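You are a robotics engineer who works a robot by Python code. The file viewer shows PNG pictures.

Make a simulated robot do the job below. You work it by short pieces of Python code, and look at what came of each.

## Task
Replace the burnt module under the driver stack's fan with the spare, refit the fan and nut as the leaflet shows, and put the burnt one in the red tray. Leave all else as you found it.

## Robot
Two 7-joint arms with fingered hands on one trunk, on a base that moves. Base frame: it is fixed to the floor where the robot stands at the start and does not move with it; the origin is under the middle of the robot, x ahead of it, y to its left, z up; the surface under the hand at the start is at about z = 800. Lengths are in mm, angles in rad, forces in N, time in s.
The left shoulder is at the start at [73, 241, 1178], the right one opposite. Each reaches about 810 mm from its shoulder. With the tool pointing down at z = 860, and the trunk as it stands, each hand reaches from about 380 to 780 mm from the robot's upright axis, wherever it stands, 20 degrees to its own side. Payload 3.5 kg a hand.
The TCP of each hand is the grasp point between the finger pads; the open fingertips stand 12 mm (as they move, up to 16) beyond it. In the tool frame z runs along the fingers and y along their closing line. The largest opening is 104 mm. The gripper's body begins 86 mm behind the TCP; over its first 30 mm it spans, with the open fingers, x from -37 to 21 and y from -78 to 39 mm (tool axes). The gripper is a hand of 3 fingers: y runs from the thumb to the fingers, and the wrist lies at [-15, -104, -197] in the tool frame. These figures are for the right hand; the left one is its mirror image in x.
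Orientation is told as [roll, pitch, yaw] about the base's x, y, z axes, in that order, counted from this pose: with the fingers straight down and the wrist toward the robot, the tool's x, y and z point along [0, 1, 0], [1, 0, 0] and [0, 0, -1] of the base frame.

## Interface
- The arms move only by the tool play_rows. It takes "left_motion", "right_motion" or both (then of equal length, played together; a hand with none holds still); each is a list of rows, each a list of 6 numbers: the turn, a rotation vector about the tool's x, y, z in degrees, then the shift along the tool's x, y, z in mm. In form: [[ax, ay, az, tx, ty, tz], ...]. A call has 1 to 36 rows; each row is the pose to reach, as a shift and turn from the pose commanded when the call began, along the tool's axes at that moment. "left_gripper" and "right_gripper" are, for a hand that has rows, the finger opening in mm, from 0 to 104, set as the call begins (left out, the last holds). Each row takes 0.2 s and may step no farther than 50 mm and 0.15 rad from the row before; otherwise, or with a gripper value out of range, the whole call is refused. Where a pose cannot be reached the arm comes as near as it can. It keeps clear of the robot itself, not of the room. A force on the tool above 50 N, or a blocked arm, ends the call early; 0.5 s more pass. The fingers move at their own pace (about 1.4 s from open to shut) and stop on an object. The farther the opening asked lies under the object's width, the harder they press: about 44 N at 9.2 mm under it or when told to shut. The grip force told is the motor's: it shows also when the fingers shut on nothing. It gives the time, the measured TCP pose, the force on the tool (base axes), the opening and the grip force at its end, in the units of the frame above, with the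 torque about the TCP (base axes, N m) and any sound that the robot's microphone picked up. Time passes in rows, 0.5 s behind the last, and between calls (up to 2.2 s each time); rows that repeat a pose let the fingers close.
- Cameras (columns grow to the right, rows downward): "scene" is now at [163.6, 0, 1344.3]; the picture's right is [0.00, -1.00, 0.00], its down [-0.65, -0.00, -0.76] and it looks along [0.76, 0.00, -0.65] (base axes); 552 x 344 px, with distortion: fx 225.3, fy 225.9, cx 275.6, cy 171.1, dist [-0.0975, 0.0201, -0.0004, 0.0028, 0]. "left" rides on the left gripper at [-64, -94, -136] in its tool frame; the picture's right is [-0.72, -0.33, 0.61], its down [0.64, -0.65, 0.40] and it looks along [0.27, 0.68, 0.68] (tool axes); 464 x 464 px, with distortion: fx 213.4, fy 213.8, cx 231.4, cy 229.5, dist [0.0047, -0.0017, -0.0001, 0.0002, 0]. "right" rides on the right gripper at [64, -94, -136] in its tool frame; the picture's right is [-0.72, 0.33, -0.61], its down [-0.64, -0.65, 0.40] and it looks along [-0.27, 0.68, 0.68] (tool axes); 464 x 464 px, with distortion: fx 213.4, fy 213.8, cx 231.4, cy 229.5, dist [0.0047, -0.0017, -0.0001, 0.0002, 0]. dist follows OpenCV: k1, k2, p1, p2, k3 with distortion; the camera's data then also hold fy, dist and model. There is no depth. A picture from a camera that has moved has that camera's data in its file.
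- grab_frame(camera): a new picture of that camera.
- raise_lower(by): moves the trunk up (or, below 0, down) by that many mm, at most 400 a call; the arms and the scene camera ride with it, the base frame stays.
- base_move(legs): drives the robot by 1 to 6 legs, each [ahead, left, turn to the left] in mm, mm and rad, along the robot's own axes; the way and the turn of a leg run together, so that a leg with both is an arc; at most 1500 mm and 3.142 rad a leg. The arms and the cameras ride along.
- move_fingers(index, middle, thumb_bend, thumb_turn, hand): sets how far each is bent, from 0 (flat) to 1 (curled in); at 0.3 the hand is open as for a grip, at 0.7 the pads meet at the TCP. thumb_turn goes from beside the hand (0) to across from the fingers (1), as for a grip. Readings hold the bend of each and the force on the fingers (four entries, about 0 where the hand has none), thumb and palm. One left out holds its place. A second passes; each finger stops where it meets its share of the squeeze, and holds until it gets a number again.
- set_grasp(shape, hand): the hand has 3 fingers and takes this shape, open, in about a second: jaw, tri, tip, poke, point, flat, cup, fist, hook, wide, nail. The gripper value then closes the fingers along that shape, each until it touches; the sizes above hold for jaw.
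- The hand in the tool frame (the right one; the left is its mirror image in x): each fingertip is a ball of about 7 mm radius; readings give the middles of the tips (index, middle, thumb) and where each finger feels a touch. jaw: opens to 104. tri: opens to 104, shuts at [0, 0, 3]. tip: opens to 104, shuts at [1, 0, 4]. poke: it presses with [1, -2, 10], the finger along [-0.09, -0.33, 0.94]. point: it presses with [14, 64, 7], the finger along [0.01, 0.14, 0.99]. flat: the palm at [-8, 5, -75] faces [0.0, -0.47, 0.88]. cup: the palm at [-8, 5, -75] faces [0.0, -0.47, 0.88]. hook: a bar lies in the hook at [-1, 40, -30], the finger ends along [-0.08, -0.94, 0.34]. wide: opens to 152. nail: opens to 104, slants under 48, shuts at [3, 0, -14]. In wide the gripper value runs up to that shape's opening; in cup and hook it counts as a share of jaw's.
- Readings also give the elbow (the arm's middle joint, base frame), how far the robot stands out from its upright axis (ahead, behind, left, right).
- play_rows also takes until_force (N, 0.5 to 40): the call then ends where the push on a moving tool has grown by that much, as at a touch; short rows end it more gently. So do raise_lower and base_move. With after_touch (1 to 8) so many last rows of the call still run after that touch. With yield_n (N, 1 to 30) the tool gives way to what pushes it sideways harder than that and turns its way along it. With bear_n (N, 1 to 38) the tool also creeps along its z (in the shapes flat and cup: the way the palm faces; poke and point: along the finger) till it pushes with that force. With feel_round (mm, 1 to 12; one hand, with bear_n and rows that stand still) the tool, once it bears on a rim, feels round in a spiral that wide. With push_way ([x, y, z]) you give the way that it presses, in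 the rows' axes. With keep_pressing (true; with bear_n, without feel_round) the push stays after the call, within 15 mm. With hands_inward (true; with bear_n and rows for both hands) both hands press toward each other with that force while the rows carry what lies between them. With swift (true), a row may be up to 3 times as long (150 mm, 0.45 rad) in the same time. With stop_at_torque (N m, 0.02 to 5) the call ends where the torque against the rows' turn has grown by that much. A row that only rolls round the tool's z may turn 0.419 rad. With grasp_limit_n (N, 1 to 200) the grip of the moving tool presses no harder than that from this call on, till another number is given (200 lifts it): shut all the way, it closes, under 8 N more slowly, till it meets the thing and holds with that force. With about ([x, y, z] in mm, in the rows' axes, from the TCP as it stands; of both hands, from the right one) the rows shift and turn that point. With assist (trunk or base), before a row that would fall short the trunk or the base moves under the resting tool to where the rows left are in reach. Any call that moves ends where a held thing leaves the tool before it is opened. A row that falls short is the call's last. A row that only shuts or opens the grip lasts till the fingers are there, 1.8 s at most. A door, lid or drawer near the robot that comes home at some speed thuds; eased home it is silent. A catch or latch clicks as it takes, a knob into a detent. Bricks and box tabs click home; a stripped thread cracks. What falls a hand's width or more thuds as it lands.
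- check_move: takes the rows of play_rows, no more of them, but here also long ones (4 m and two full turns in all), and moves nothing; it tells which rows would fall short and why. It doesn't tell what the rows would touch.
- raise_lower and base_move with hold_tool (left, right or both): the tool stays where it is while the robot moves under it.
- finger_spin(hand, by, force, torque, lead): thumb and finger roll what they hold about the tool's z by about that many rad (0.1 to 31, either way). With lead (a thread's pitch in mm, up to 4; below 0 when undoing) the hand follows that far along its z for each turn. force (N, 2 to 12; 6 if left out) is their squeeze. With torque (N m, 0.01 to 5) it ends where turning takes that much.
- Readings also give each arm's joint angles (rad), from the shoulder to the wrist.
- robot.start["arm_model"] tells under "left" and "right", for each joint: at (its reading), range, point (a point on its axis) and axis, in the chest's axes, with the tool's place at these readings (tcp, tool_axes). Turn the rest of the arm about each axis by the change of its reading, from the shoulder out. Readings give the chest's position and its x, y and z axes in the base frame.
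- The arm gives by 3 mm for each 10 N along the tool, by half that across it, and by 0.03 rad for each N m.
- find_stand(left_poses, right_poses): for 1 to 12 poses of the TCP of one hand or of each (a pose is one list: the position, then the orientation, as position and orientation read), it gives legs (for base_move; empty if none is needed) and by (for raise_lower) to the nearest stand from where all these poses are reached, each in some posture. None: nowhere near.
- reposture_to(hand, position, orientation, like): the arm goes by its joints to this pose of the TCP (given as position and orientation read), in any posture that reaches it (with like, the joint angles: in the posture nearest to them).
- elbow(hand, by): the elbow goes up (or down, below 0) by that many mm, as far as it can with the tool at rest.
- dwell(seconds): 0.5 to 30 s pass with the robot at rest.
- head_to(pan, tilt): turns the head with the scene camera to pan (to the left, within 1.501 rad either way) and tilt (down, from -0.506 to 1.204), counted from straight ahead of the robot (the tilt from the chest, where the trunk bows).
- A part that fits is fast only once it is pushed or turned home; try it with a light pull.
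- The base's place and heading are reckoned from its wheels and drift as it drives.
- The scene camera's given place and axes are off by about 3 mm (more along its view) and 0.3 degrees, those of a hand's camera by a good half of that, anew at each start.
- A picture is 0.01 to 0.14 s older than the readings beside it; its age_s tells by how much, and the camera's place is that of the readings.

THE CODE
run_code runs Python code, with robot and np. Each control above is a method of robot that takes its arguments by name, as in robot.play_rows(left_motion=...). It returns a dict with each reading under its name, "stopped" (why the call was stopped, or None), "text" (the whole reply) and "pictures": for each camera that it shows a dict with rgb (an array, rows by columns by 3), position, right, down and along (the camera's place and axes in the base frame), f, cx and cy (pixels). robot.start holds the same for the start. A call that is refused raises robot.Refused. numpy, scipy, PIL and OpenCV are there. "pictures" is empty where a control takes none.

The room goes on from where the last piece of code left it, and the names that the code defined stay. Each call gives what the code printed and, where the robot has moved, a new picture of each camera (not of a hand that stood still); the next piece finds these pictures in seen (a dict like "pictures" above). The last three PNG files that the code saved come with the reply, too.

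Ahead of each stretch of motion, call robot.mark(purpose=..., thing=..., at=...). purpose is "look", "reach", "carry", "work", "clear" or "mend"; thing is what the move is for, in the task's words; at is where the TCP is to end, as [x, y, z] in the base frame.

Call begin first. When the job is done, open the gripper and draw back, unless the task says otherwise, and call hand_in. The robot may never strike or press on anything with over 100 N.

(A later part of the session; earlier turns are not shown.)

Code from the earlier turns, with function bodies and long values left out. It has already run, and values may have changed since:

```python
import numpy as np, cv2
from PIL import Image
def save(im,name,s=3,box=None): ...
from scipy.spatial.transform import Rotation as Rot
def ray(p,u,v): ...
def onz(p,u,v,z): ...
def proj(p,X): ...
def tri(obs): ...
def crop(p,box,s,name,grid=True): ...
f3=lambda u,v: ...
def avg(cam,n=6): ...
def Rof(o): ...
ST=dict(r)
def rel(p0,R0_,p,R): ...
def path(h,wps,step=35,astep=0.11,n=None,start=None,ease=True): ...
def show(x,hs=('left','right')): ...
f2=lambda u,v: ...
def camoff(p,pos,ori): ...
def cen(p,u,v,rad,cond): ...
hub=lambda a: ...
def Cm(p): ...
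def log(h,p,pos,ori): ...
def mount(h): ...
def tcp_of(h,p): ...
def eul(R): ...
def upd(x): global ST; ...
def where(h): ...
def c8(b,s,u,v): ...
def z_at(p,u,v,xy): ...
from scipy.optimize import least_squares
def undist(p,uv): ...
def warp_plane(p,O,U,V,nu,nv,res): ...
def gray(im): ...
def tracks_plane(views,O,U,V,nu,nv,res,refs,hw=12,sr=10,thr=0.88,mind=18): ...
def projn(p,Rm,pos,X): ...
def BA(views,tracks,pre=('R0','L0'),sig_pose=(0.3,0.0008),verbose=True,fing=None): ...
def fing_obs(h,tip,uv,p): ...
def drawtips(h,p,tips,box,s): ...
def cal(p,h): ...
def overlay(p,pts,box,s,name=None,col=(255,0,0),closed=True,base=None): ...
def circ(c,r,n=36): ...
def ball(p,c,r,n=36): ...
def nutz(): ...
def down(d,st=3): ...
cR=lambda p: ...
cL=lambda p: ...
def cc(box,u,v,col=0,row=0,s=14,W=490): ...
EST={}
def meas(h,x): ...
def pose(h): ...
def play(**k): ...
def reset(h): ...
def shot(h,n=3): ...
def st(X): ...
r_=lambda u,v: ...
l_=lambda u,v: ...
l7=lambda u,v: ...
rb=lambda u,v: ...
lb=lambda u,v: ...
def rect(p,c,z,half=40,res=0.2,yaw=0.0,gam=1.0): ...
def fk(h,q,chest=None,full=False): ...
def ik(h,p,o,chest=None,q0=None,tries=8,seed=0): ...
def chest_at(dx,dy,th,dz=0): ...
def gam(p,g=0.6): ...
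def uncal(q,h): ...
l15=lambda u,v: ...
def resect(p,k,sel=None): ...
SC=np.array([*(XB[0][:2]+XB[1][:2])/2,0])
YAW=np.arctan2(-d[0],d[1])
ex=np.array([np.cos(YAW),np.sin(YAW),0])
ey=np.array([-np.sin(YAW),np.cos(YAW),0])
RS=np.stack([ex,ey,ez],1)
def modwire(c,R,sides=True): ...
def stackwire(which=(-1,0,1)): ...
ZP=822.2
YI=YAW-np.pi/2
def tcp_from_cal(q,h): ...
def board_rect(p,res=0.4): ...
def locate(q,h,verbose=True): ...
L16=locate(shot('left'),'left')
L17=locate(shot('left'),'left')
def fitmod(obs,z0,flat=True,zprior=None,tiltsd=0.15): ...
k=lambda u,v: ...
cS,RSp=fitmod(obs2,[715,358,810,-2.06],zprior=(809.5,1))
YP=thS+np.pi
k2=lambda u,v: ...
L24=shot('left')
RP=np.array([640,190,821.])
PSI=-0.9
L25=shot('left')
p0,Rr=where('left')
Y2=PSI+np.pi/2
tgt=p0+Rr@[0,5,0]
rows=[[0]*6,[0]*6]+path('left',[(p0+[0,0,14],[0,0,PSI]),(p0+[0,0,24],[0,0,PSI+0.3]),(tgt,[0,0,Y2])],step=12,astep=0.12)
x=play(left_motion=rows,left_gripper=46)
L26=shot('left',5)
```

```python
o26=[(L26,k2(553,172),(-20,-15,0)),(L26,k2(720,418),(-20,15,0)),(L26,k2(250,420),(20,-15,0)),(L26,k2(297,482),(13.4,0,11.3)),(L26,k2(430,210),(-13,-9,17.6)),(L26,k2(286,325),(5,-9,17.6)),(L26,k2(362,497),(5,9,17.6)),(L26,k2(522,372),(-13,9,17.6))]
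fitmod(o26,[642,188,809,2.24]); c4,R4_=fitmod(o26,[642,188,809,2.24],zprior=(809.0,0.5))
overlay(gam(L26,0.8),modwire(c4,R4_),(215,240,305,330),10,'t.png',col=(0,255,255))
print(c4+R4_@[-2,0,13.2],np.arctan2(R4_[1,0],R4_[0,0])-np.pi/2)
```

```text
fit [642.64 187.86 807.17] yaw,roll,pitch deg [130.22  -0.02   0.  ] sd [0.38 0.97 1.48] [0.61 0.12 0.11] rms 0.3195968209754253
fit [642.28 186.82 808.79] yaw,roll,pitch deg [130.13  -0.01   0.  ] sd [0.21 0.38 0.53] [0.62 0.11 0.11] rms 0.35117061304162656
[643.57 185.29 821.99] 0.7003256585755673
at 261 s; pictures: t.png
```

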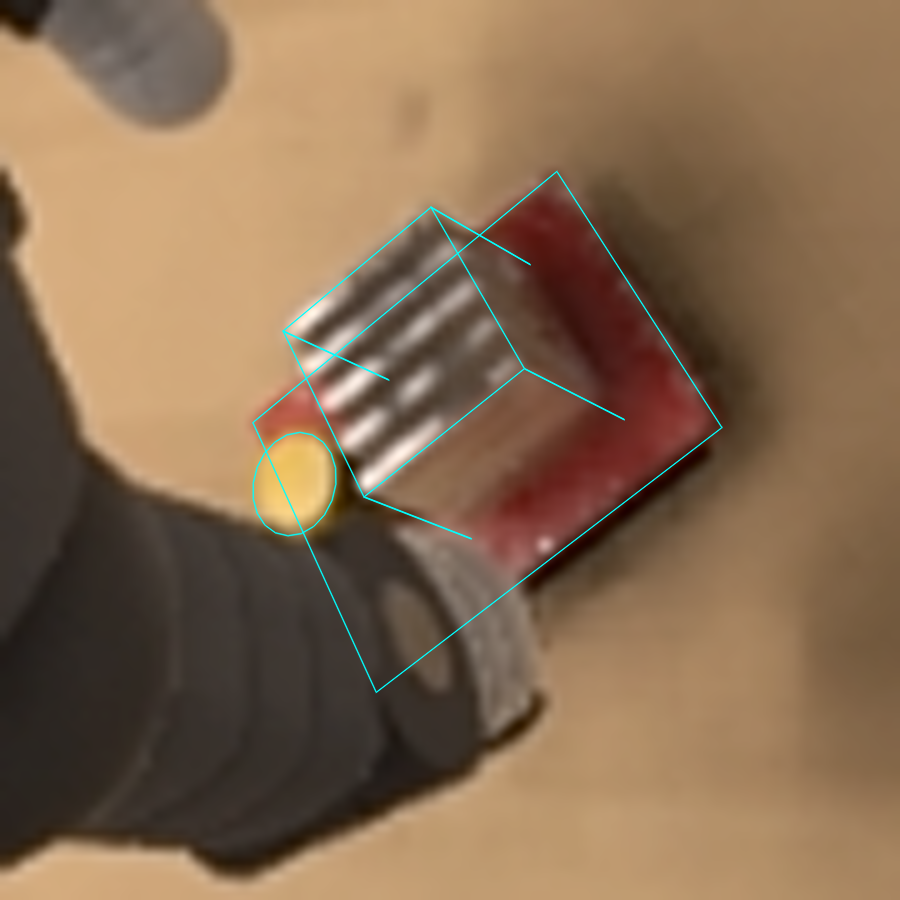

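```python
G2=np.array([643.6,185.4,822.3])
x=play(left_motion=path('left',[(G2+[0,0,12],[0,0,0.70]),(G2,[0,0,0.70])],n=5),left_gripper=30,until_force=4); show(x,['left']); where('left')
assert x['stopped'] is None
L27=shot('left')
x=play(left_motion=[[0]*6]*3,left_gripper=0,grasp_limit_n=22); show(x,['left']); where('left')
L28=shot('left')
def pair(ps,box,s,name,g=0.6): Image.fromarray(np.hstack([overlay(gam(p,g),[],box,s) for p in ps])).save(name)
pair([L16,L27],(215,240,285,310),10,'t.png');pair([L17,L28],(215,240,285,310),10,'t2.png')
```

```text
stopped: None clock 262.7
left [642.9, 185.8, 822.5] [0.003, 0.001, 0.7] F [0.5, -0.2, 0.2] M [0.0, -0.03, 0.03] w 25.5 g 0.0 ff [0.1, 0.0, 0.1, 0.1, 0.1, 0.0]
   tips [[-0.1, 16.6, 2.9], [9.2, -4.2, -50.5], [-0.2, -16.6, 2.3]]
  > left joints allow a turn about the tool's z of: [3.142, -1.745]
left tcp~ [643.12 185.7  822.58] [  1.    0.7 699.5] mrad
stopped: None clock 264.4
left [642.9, 185.7, 822.7] [0.003, 0.001, 0.7] F [0.2, 0.8, 0.1] M [0.0, 0.01, -0.04] w 13.8 g 22.3 ff [18.9, 0.0, 0.0, 0.0, 18.9, 0.0]
   tips [[0.3, 13.3, 3.4], [8.9, -2.9, -54.9], [-0.2, -12.3, 2.3]]
  > left joints allow a turn about the tool's z of: [3.142, -1.745]
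left tcp~ [642.96 185.78 822.74] [  1.2   1.  699.2] mrad
at 264 s; pictures: scene, left, t.png, t2.png
```

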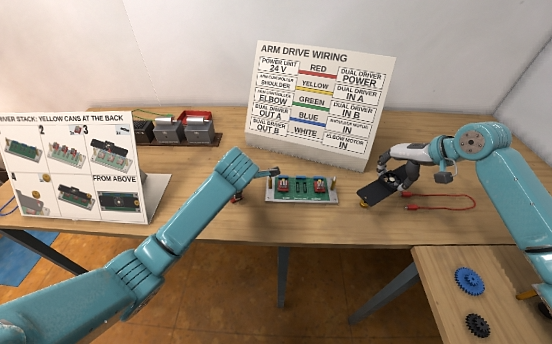

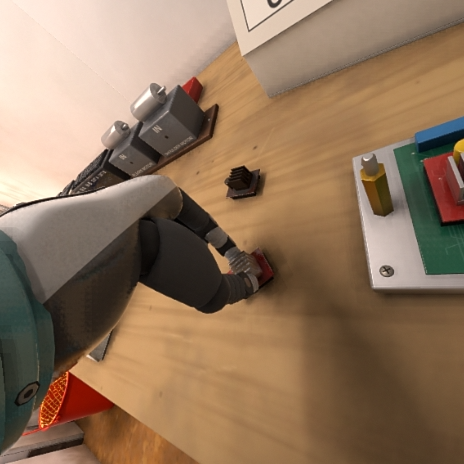

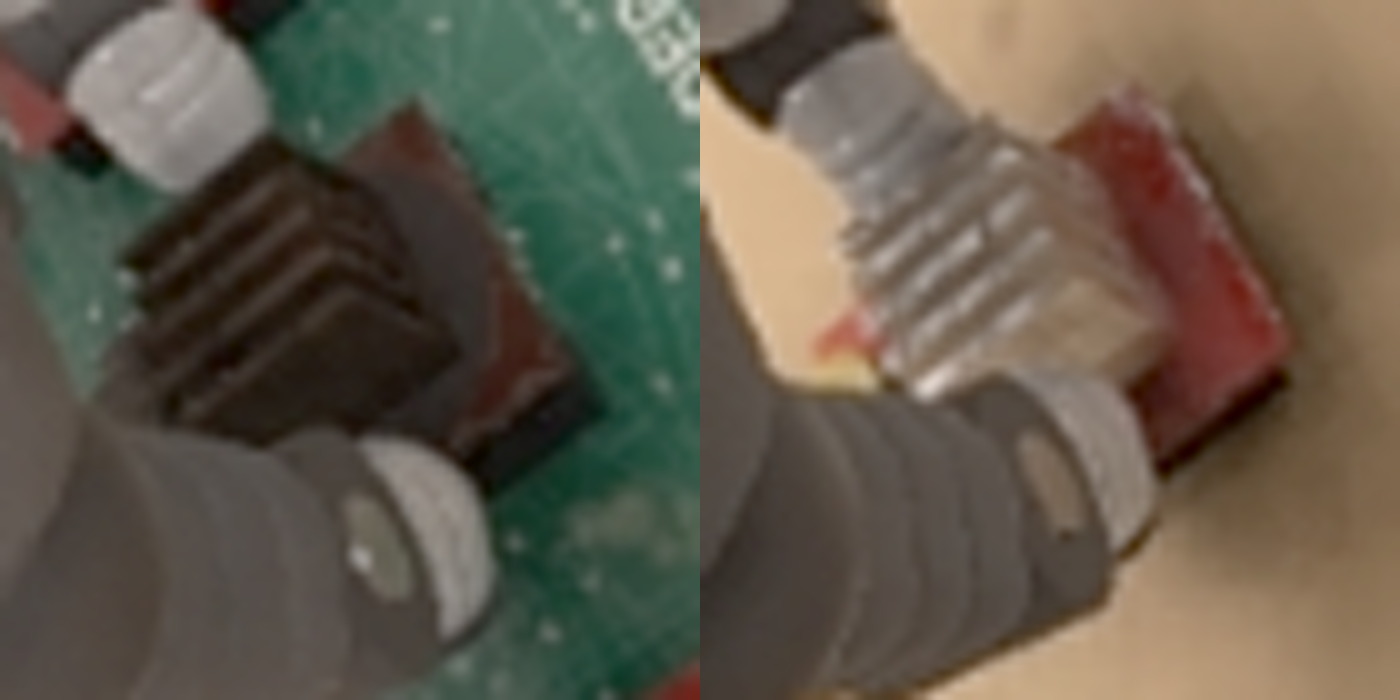

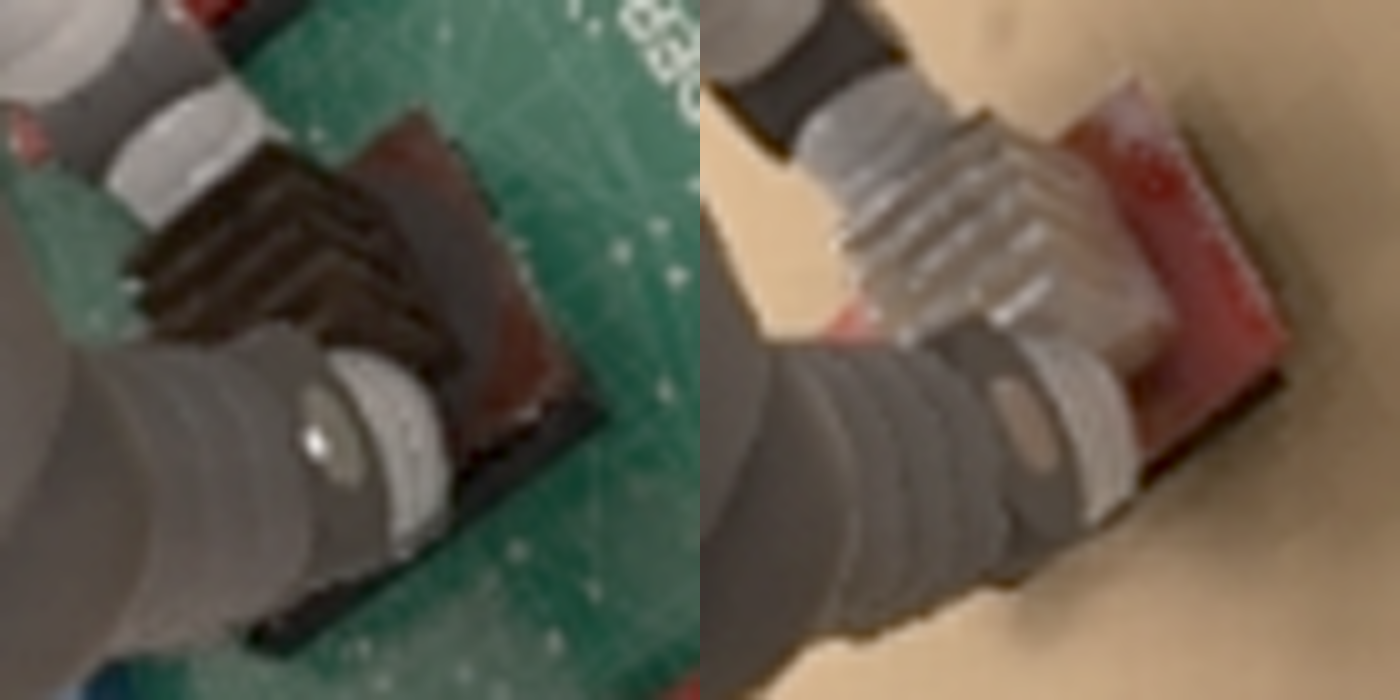

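```python
HOV=SC+ex*(-1.2)+ey*(2.0)+[0,0,851]
robot.mark(purpose="carry",thing="spare module",at=(HOV-[0,0,15]).tolist())
p0,_=pose('left')
rows=path('left',[(p0+[0,0,25],[0,0,0.66]),([650,160,892],[0,0,0.2]),([678,75,903],[0,0,-0.8]),([698,8,892],[0,0,-1.4]),(HOV+[0,0,20],[0,0,YI]),(HOV,[0,0,YI])],step=24,astep=0.115)
print(len(rows),robot.check_move(left_motion=rows)['text'])
x=play(left_motion=rows); show(x,['left']); where('left')
L29=locate(shot('left',5),'left');R29=locate(shot('right',5),'right')
crop(gam(L29),(215,240,295,320),12,'l.png');crop(gam(R29),(110,80,170,145),14,'r0.png')
```

```text
26 every row is in reach
left fingertips at the last pose, as now bent (base frame): [[701.0, -12.0, 847.0], [708.0, 5.0, 905.0], [698.0, 14.0, 848.0]]
stopped: None clock 270.1
left [699.3, -0.5, 849.3] [0.007, 0.003, -1.459] F [0.4, -0.9, 0.7] M [0.01, 0.0, 0.0] w 13.9 g 21.6 ff [19.3, 0.1, 0.0, 0.0, 19.3, 0.0]
   tips [[0.4, 13.4, 3.7], [8.4, -2.6, -59.1], [-1.0, -13.1, 2.4]]
  > left joints allow a turn about the tool's z of: [0.175, -2.443]
left tcp~ [698.98   0.67 849.47] [    4.7     3.8 -1458.9] mrad
locate left 28 [-0.33 -0.33  0.42 -0.31 -0.08 -1.62] rms 0.14 tcp [698.53   0.17 849.92] stack [ -2.02   1.26 849.92] [    4.7     3.4 -1460.5]
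locate right 22 [-0.04 -0.32 -0.24  0.59  0.23 -1.97] rms 0.21 tcp [ 689.38 -234.89  900.06] stack [ -38.42 -231.15  900.06] [  2.7  -2.6 693.2]
at 270 s; pictures: scene, left, l.png, r0.png
```

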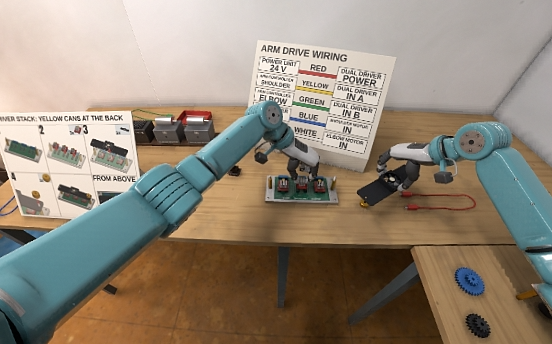

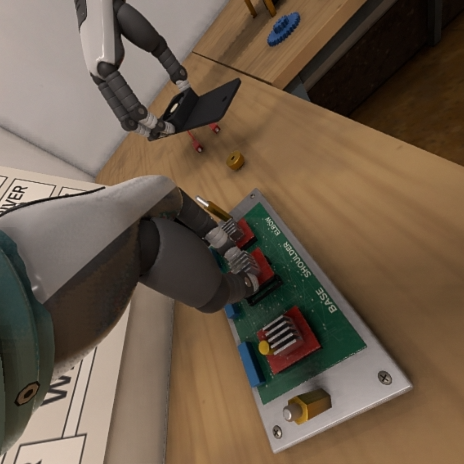

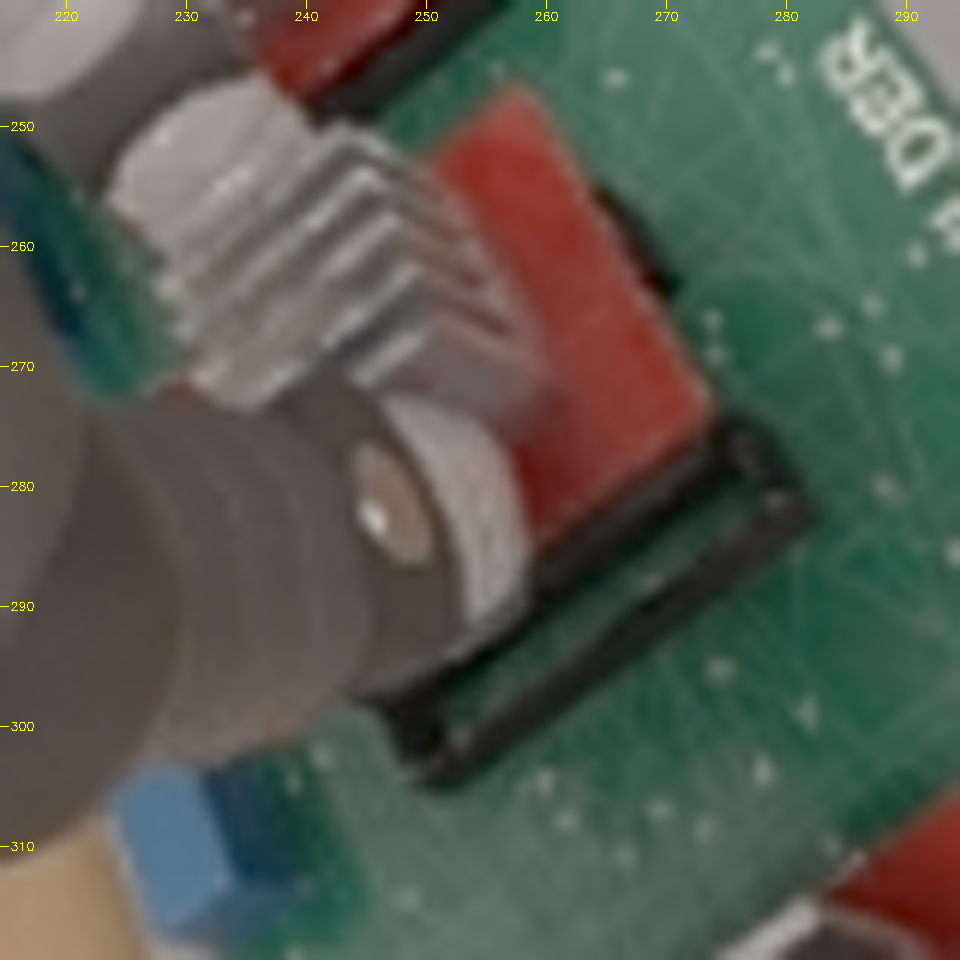

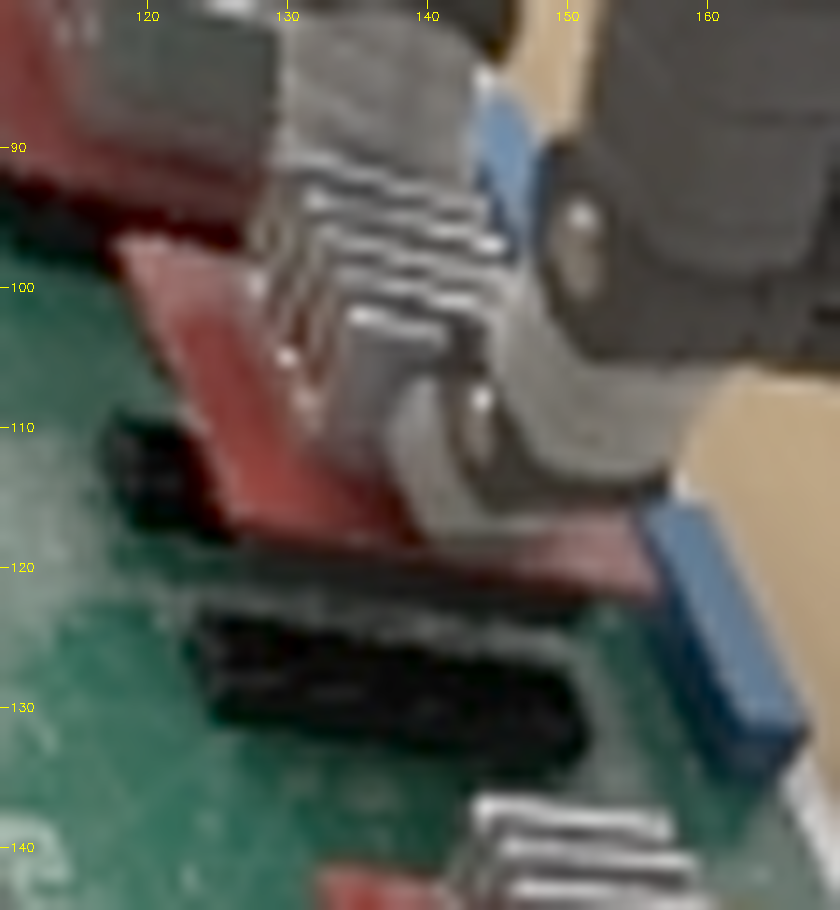

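```python
kl=lambda u,v:c8((215,240),12,u,v); kr=lambda u,v:c8((110,80),14,u,v)
o29=[(L29,kl(518,82),(-20,-15,0)),(L29,kl(720,412),(-20,15,0)),(L29,kl(340,120),(-13,-9,17.6)),(L29,kl(140,268),(5,-9,17.6)),(L29,kl(428,332),(-13,9,17.6)),
     (R29,kr(110,237),(-20,15,0)),(R29,kr(232,522),(-20,-15,0)),(R29,kr(678,592),(20,-15,0)),(R29,kr(283,150),(-13,9,17.6)),(R29,kr(348,318),(-13,-9,17.6))]
c5,R5_=fitmod(o29,[700,-1,837,YAW],flat=False); print('stack',st(c5),'rel deg',np.degrees(Rot.from_matrix(RS.T@R5_).as_rotvec()))
def sockets(z=820.5):
    return [np.array([SC+ex*a+ey*(b+s*11)+[0,0,z] for a,b in[(-19,-4),(19,-4),(19,4),(-19,4)]]) for s in(-1,1)]
overlay(gam(L29),modwire(c5,R5_,False)+stackwire((-1,1))+sockets(),(210,215,320,365),8,'l.png',col=(0,255,255))
overlay(gam(R29),modwire(c5,R5_,False)+stackwire((-1,1))+sockets(),(98,60,175,170),11,'r0.png',col=(0,255,255))
```

```text
fit [699.71  -1.29 836.83] yaw,roll,pitch deg [ 5.56  0.05 -1.04] sd [0.27 0.31 0.34] [0.72 1.01 0.92] rms 0.5766971066874772
stack [ -1.01  -0.33 836.83] rel deg [ 0.04 -1.04 -1.11]
at 270 s; pictures: l.png, r0.png
```

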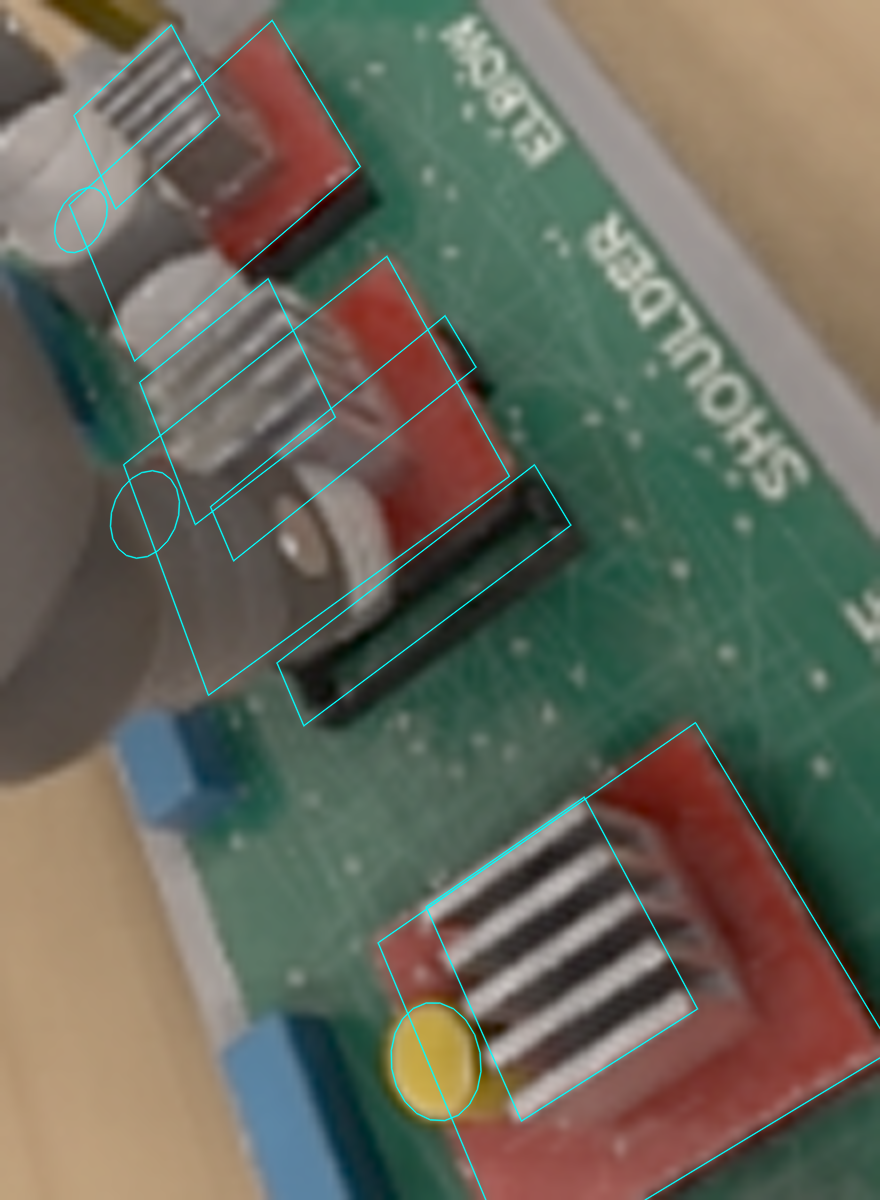

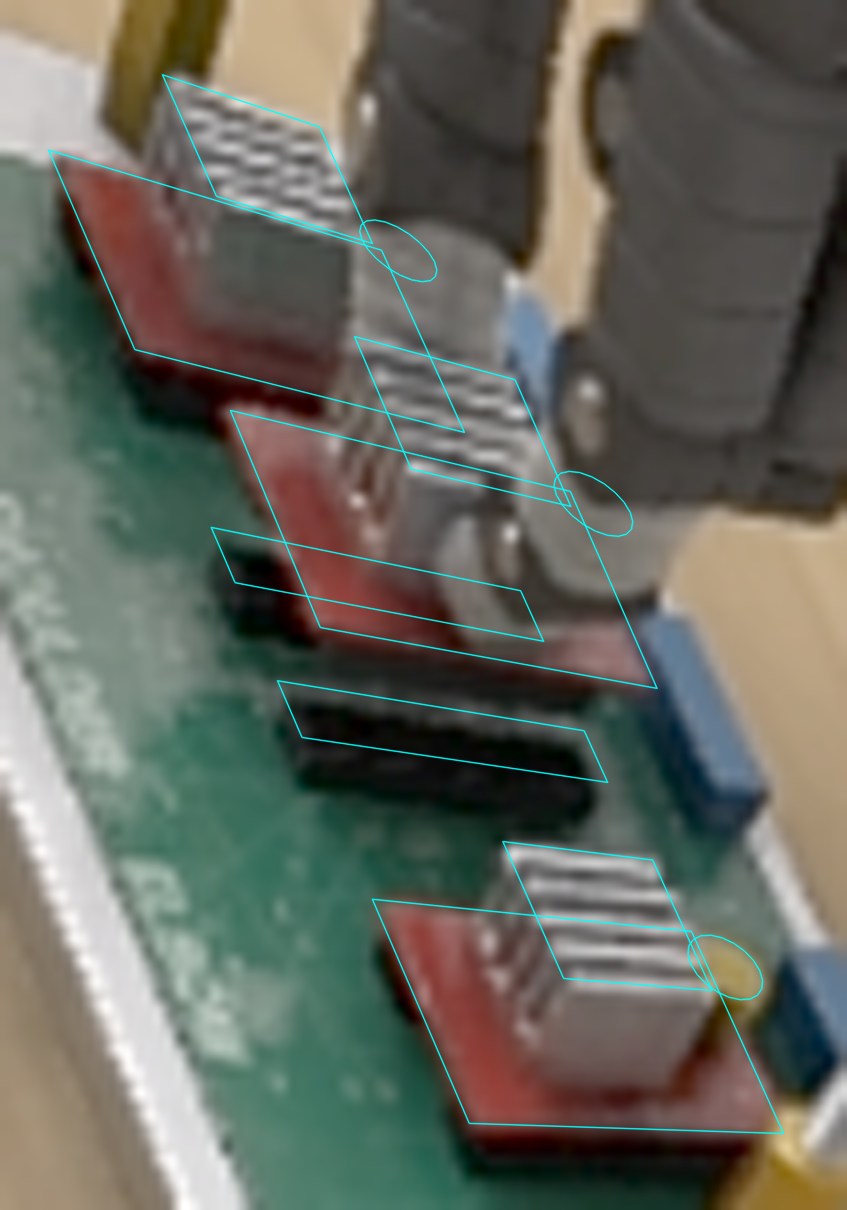

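```python
from scipy.ndimage import map_coordinates
def edgefit(views,c,R,segs,prior=(2,2,2,0.03,0.03,0.05),label=''):
    c=np.array(c,float);c0=c.copy();Rq=R.copy();z=np.zeros(6)
    for it in range(4):
        obs=[]
        for vi,a,b,nrm in segs:
            p=views[vi];im=p['rgb'].astype(float);F=im[...,0]-im[...,1]
            for t in np.linspace(0,1,max(3,int(np.linalg.norm(np.subtract(a,b))/1.5))):
                m=np.array(a)*(1-t)+np.array(b)*t;X=c+R@m;uv=proj(p,X)[0]
                d=proj(p,X+R@(np.subtract(b,a)*0.01))[0]-uv;d/=np.linalg.norm(d);n=np.array([-d[1],d[0]])
                if n@(proj(p,X+R@np.array(nrm))[0]-uv)<0:n=-n
                s=np.arange(-2.5,2.51,0.1);v=np.mean([map_coordinates(F,[uv[1]+s*n[1]+k*d[1],uv[0]+s*n[0]+k*d[0]],order=3) for k in(-.7,0,.7)],0)
                g=np.maximum(-np.gradient(v),0)
                if g.max()<1.0: continue
                w=np.maximum(g-0.5*g.max(),0);obs.append((p,m,uv+n*(w@s/w.sum()),n))
        def mk(z): return c0+z[:3],Rot.from_rotvec(z[3:]).as_matrix()@Rq
        def res(z):
            cc_,RR=mk(z); return np.concatenate([[(proj(p,cc_+RR@m)[0]-uv)@n/0.3 for p,m,uv,n in obs],z/np.array(prior)])
        r=least_squares(res,z,loss='soft_l1',x_scale=[1,1,1,.02,.02,.02]);z=r.x;c,R=mk(z)
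    sd=np.sqrt(np.diag(np.linalg.inv(r.jac.T@r.jac)))
    print(label,len(obs),'stack',st(c),'deg',np.degrees(Rot.from_matrix(RS.T@R).as_rotvec()),'sd',sd[:3],np.degrees(sd[3:]),'rms',round(np.sqrt(np.mean(r.fun[:-6]**2))*.3,2)); return c,R
SEG=[(0,(-20,-13,0),(-20,13,0),(-1,0,0)),(0,(-18,15,0),(-7,15,0),(0,1,0)),(0,(-19,-15,0),(-13,-15,0),(0,-1,0)),
     (1,(-20,-13,0),(-20,13,0),(-1,0,0)),(1,(-18,-15,0),(16,-15,0),(0,-1,0)),(1,(-19,15,0),(-13,15,0),(0,1,0))]
pr=(2,2,2,0.012,0.02,0.05)
for k in(-1,1): edgefit([L29,R29],SC+ey*54*k+[0,0,ZP],RS,SEG,prior=pr,label=f'ctl{k}')
c6,R6_=edgefit([L29,R29],c5,RS,SEG,prior=pr,label='held')
print(st(L29['tcp'][0]),st(L17['tcp'][0]))
```

```text
ctl-1 60 stack [  0.23 -54.54 821.6 ] deg [-0.06  1.06  0.1 ] sd [0.11 0.19 0.22] [0.5  0.88 0.49] rms 0.23
ctl1 53 stack [  0.39  53.91 821.88] deg [-0.08 -0.18 -0.17] sd [0.08 0.12 0.33] [0.51 1.08 0.39] rms 0.24
held 59 stack [ -1.53  -0.03 835.73] deg [-0.18  1.2  -0.26] sd [0.11 0.19 0.15] [0.6  0.65 0.46] rms 0.29
[ -2.02   1.26 849.92] [ -2.03  -0.36 835.63]
at 270 s; pictures: none, as the robot has not moved
```

```python
EST['left']=(*L29['tcp'],0.05); p0,Rr=pose('left')
tg=p0+ex*1.8-ey*0.25+[0,0,-6.5]
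x=play(left_motion=path('left',[(tg,[0.0,0.002,eul(Rr)[2]+0.004])],n=3)); show(x,['left'])
L30=locate(shot('left',5),'left');R30=locate(shot('right',5),'right')
for k in(-1,1): edgefit([L30,R30],SC+ey*54*k+[0,0,ZP],RS,SEG,prior=pr,label=f'ctl{k}')
c7,R7_=edgefit([L30,R30],c6+(L30['tcp'][0]-L29['tcp'][0]),RS,SEG,prior=pr,label='held')
overlay(gam(L30),modwire(c7,R7_,False)+sockets(818),(215,240,295,320),10,'l.png',col=(0,255,255))
overlay(gam(R30),modwire(c7,R7_,False)+sockets(818),(110,80,170,145),12,'r0.png',col=(0,255,255))
```

```text
stopped: None clock 271.0
left [702.8, 1.8, 845.0] [-0.004, 0.005, -1.45] F [0.0, -0.2, -0.6] M [0.03, 0.02, 0.01] w 13.7 g 21.8 ff [19.9, 0.1, 0.0, 0.1, 19.8, 0.1]
   tips [[-0.1, 13.2, 3.5], [8.4, -2.6, -59.1], [0.5, -12.6, 2.1]]
  > left joints allow a turn about the tool's z of: [0.0, -2.443]
locate left 29 [ 0.67  0.04  0.71 -0.01 -0.34  3.05] rms 0.15 tcp [701.76   0.78 844.3 ] stack [  1.26   1.48 844.3 ] [   -0.6     2.6 -1452. ]
locate right 23 [ 0.04 -0.43 -0.2   0.64  0.19 -1.73] rms 0.21 tcp [ 689.46 -234.97  900.11] stack [ -38.35 -231.24  900.11] [  2.7  -2.7 693.4]
ctl-1 58 stack [  0.15 -54.55 821.53] deg [-0.29  1.61  0.24] sd [0.11 0.2  0.25] [0.57 1.   0.48] rms 0.22
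ctl1 57 stack [  0.38  53.83 821.86] deg [ 0.17 -0.2  -0.02] sd [0.08 0.12 0.21] [0.5  0.75 0.38] rms 0.21
held 57 stack [  2.07   0.33 830.2 ] deg [ 0.2   1.65 -1.97] sd [0.11 0.18 0.19] [0.53 0.8  0.45] rms 0.32
at 271 s; pictures: scene, left, l.png, r0.png
```

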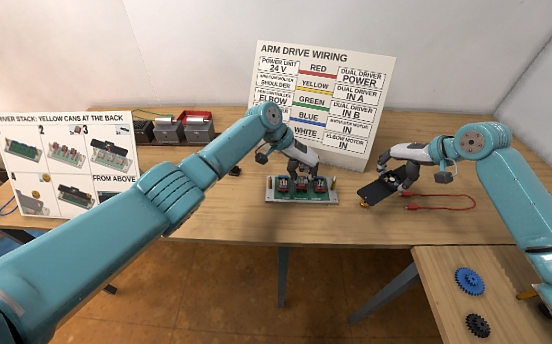

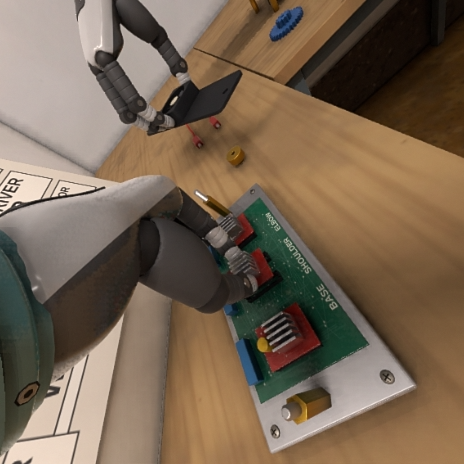

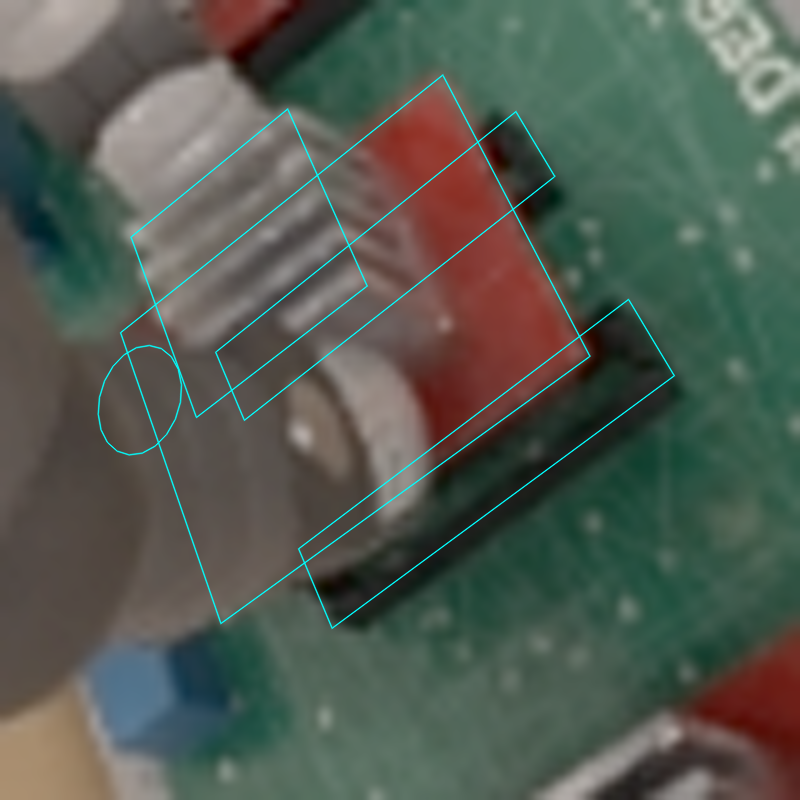

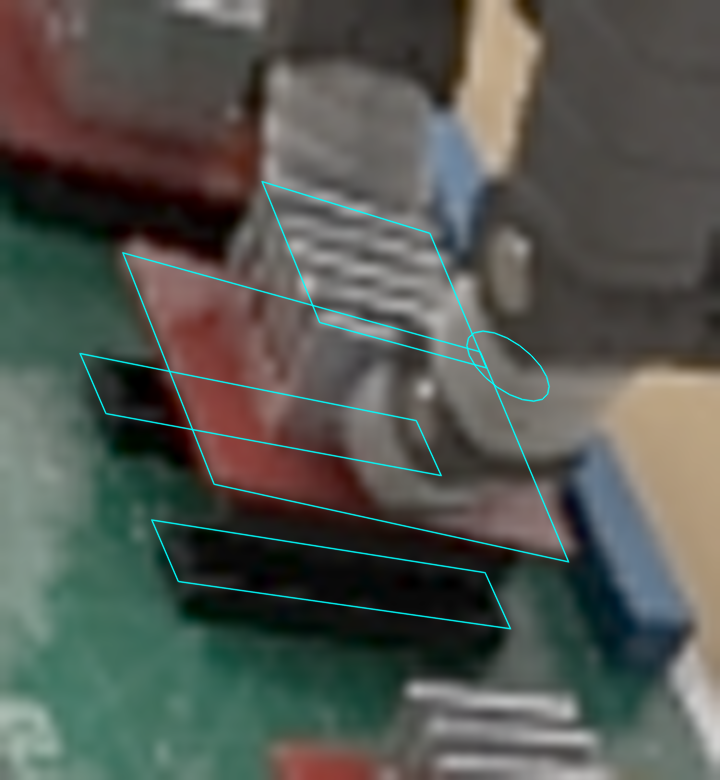

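```python
q30=np.array(ST['left_joint angles'])
EST['left']=(*L30['tcp'],0.05); p0,Rr=pose('left')
d=-ex*1.3-ey*0.55+[0,0,-3.0]
x=play(left_motion=[[0,0,0,*(Rr.T@d*t)] for t in(0.5,1.0)]); show(x,['left']); print(q30,np.array(x['left_joint angles'])*1000-q30*1000)
L31=locate(shot('left',5),'left');R31=locate(shot('right',5),'right')
c8_,R8_=edgefit([L31,R31],c7+(L31['tcp'][0]-L30['tcp'][0]),RS,SEG,prior=pr,label='held')
overlay(gam(L31),modwire(c8_,R8_,False)+sockets(817),(215,240,295,320),10,'l.png',col=(0,255,255))
overlay(gam(R31),modwire(c8_,R8_,False)+sockets(817),(110,80,170,145),12,'r0.png',col=(0,255,255))
```

```text
stopped: None clock 271.8
left [700.4, -0.7, 839.3] [-0.004, 0.006, -1.45] F [0.3, 0.4, -0.9] M [0.01, 0.01, -0.01] w 13.8 g 22.1 ff [20.1, 0.0, 0.0, 0.0, 20.1, 0.1]
   tips [[-0.1, 13.2, 3.5], [8.4, -2.6, -59.1], [0.4, -12.9, 1.4]]
  > left joints allow a turn about the tool's z of: [0.0, -2.443]
[ 1.2  -0.03 -0.68  0.7   1.12 -1.3  -1.06] [-7. -2. -2. -2. -4.  5. -2.]
locate left 29 [-0.18 -0.15 -0.55  0.46  0.08  0.19] rms 0.13 tcp [700.28  -0.1  840.28] stack [ -0.31   0.78 840.28] [   -1.4     3.5 -1451.5]
locate right 23 [ 0.11 -0.58 -0.08  0.6   0.12 -1.28] rms 0.22 tcp [ 689.54 -235.08  900.23] stack [ -38.29 -231.36  900.23] [  2.6  -2.7 693.9]
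held 57 stack [  0.09  -0.25 826.49] deg [ 0.8   1.58 -1.1 ] sd [0.13 0.2  0.24] [0.63 0.94 0.47] rms 0.27
at 272 s; pictures: scene, left, l.png, r0.png
```

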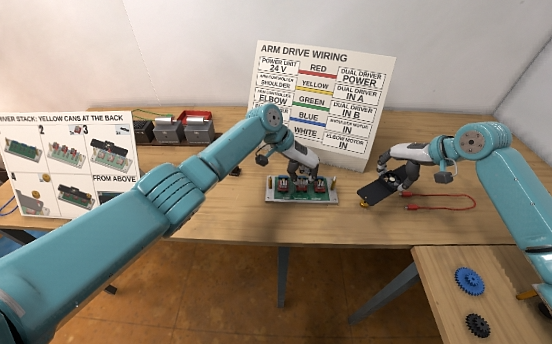

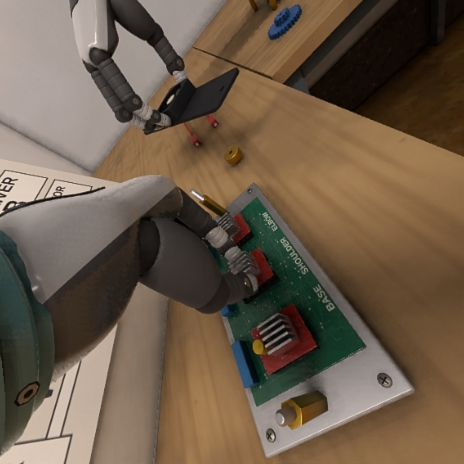

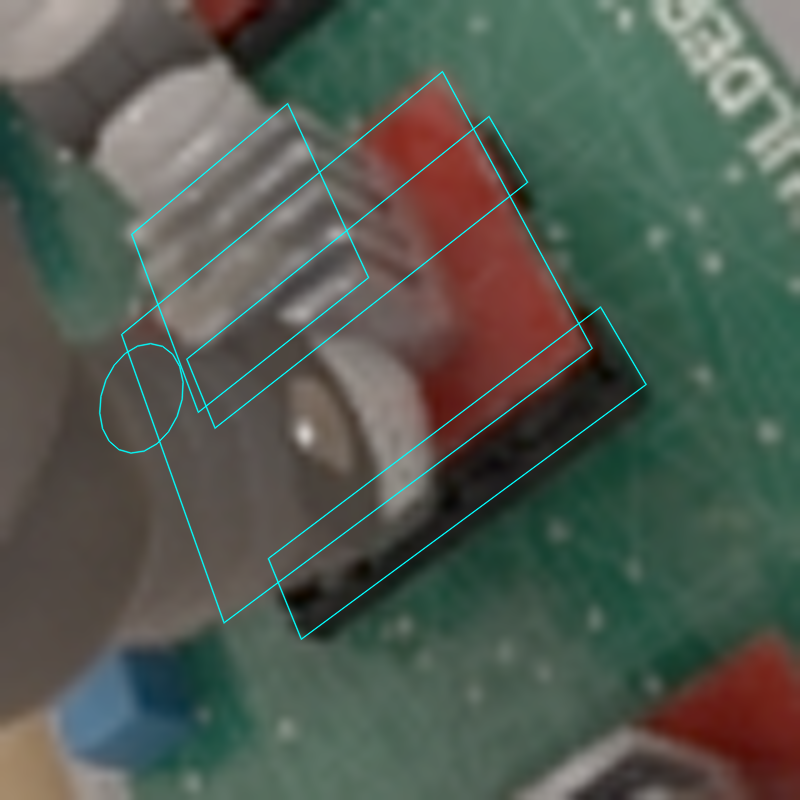

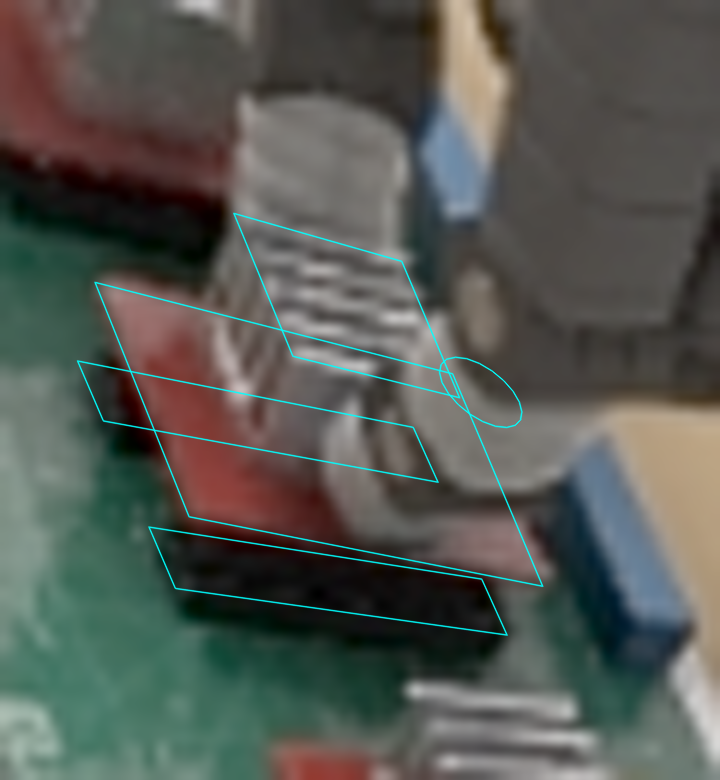

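```python
EST['left']=(*L31['tcp'],0.05)
robot.mark(purpose="work",thing="spare module",at=[700.3,-0.1,835.3])
x=play(left_motion=down(12,1),until_force=16); show(x,['left'])
L32=locate(shot('left',5),'left');R32=locate(shot('right',5),'right')
c9,R9_=edgefit([L32,R32],SC+[0,0,ZP+0.5],RS,SEG,prior=pr,label='held')
overlay(gam(L32),stackwire(),(215,240,295,320),10,'l.png',col=(0,255,255))
overlay(gam(R32),stackwire(),(98,60,175,170),10,'r0.png',col=(0,255,255))
```

```text
stopped: None clock 274.5
left [700.9, -1.2, 835.7] [0.0, -0.004, -1.447] F [-1.3, -0.8, 10.4] M [-0.09, 0.04, -0.01] w 15.2 g 21.9 ff [26.2, 0.0, 0.0, 0.0, 21.7, 0.0]
   tips [[-1.4, 13.1, 2.9], [8.4, -2.6, -59.1], [-0.1, -14.6, 1.7]]
  > left joints allow a turn about the tool's z of: [0.0, -2.443]
  > heard: snap
locate left 29 [ 0.04 -0.19  0.02  0.24 -0.32 -1.05] rms 0.15 tcp [700.8   -0.74 834.92] stack [  0.13   0.08 834.92] [   -0.6    -3.6 -1450.3]
locate right 21 [-0.41 -0.01 -0.13  0.77  0.39 -1.47] rms 0.16 tcp [ 688.98 -234.51  900.15] stack [ -38.78 -230.73  900.15] [  2.9  -2.6 693.7]
held 55 stack [  0.37  -0.44 822.06] deg [-0.01 -0.3  -0.24] sd [0.1  0.18 0.29] [0.51 1.04 0.47] rms 0.28
at 275 s; pictures: scene, left, l.png, r0.png
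```

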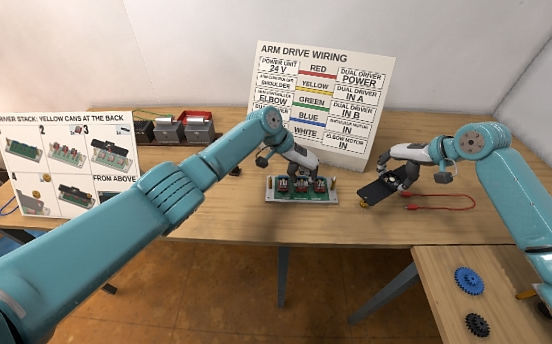

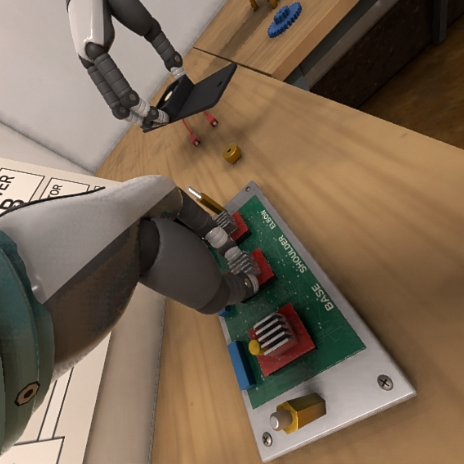

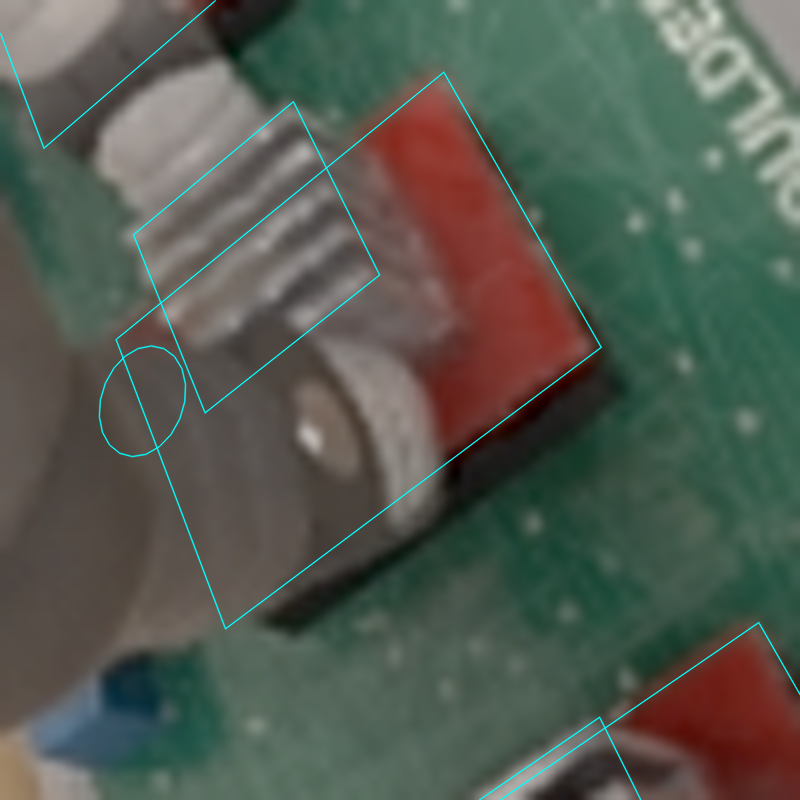

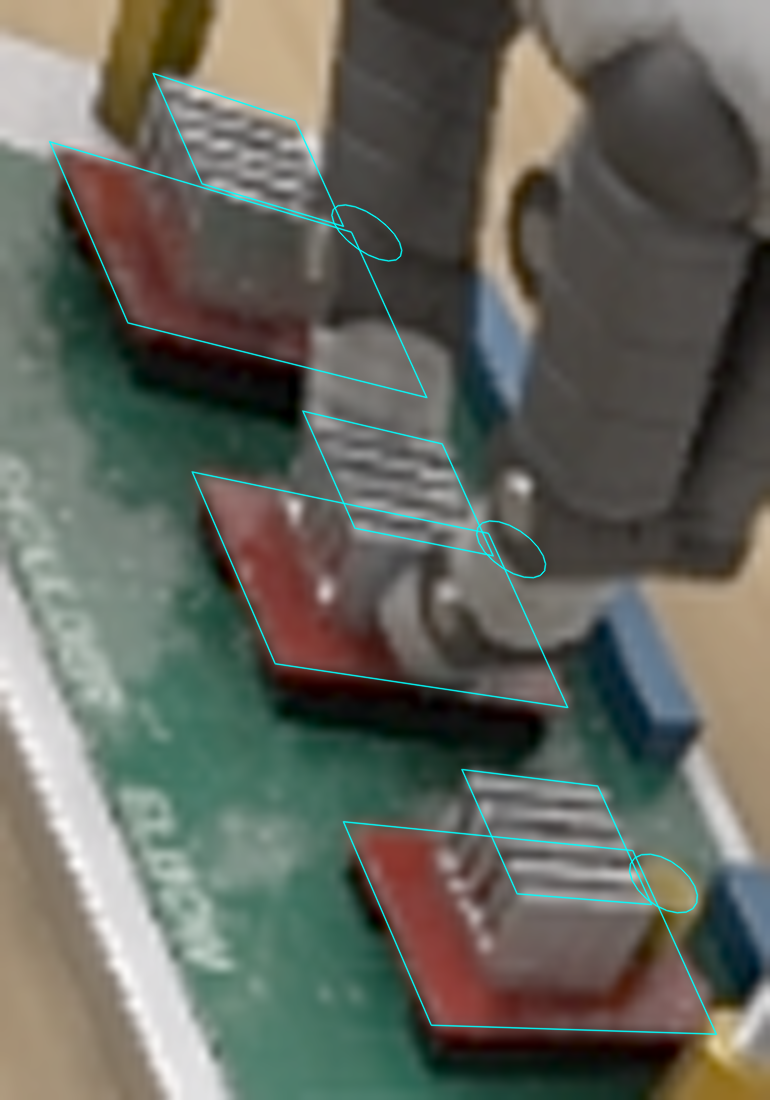

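```python
x=play(left_motion=[[0,0,0,0,0,-z] for z in(3,5.5,7.2,8.2,8.2,8.2)]); show(x,['left'])
print([l for l in x['text'].split('\n') if 'mean' in l])
L33=locate(shot('left',5),'left');R33=locate(shot('right',5),'right')
_=edgefit([L33,R33],SC+[0,0,ZP],RS,SEG,prior=pr,label='held')
```

```text
stopped: None clock 275.8
left [700.4, -1.1, 836.0] [-0.003, 0.004, -1.45] F [0.1, -3.2, -4.4] M [-0.03, 0.0, 0.03] w 15.1 g 22.2 ff [21.2, 0.0, 0.0, 0.0, 18.2, 0.1]
   tips [[-1.4, 13.1, 2.9], [8.4, -2.6, -59.1], [-0.1, -14.6, 1.7]]
  > left joints allow a turn about the tool's z of: [0.0, -2.443]
['left_mean force: [0.4, -2.56, -4.2]', 'right_mean force: [0.15, -0.01, -0.6]']
locate left 30 [ 0.06 -0.19  0.05 -0.48  0.02 -0.44] rms 0.34 tcp [700.51  -0.4  835.75] stack [ -0.12   0.45 835.75] [   -3.2     4.4 -1451.2]
locate right 24 [ 0.52 -1.09  0.18  0.47 -0.11 -0.78] rms 0.23 tcp [ 689.97 -235.55  900.52] stack [ -37.91 -231.87  900.52] [  2.3  -2.8 694.4]
held 55 stack [  0.27  -0.37 822.08] deg [-0.12  0.05 -0.29] sd [0.09 0.17 0.29] [0.48 1.   0.48] rms 0.22
at 276 s; pictures: scene
```

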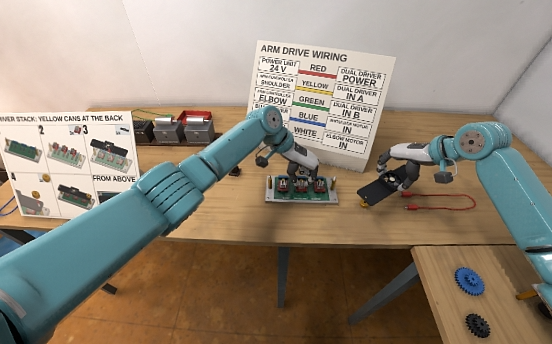

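```python
EST['left']=(*L33['tcp'],0.1); p0,Rr=pose('left')
robot.mark(purpose="clear",thing="spare module",at=[725,205,890])
x=play(left_motion=[[0,0,0,0,0,1.5]]*3,left_gripper=31); show(x,['left'])
reset('left'); p0,Rr=pose('left')
rows=path('left',[(p0+[0,0,35],[0,0,YI]),([702,25,895],[0,0,-1.38]),([714,120,902],[0,0,-1.05]),([725,205,890],[0,0,-0.75])],step=26)
x=play(left_motion=rows); show(x,['left'])
L34=locate(shot('left',5),'left');R34=locate(shot('right',5),'right');S34=avg('scene')
save(L34['rgb'],'l.png',3);overlay(gam(R34),stackwire(),(95,25,190,175),8,'r0.png',col=(0,255,255))
```

```text
stopped: None clock 276.9
left [700.6, -0.8, 836.0] [-0.003, 0.006, -1.449] F [-0.2, -0.2, 0.6] M [0.01, 0.0, -0.06] w 29.9 g 0.0 ff [0.0, 0.0, 0.1, 0.0, 0.0, 0.0]
   tips [[-0.2, 22.0, 3.8], [8.0, -3.7, -54.2], [0.3, -22.4, 3.0]]
  > left joints allow a turn about the tool's z of: [0.175, -2.443]
stopped: None clock 279.9
left [725.5, 206.7, 889.3] [-0.005, -0.009, -0.757] F [-0.2, 0.3, -0.6] M [-0.02, 0.02, 0.02] w 33.6 g 0.0 ff [0.0, 0.1, 0.1, 0.0, 0.1, 0.0]
   tips [[-1.4, 23.4, 3.7], [7.8, -4.6, -46.5], [-0.4, -22.9, 1.6]]
  > left joints allow a turn about the tool's z of: [0.698, -2.443]
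locate left 26 [-0.5  -0.31 -0.19 -0.84  0.23 -1.49] rms 0.27 tcp [724.68 205.33 888.79] stack [ 47.79 201.98 888.79] [  -4.5   -7.  -757.8]
locate right 23 [ 0.17 -0.5  -0.2   0.61 -0.18 -0.77] rms 0.17 tcp [ 689.63 -234.94  900.15] stack [ -38.18 -231.23  900.15] [  2.4  -2.9 694.4]
at 280 s; pictures: scene, left, l.png, r0.png
```

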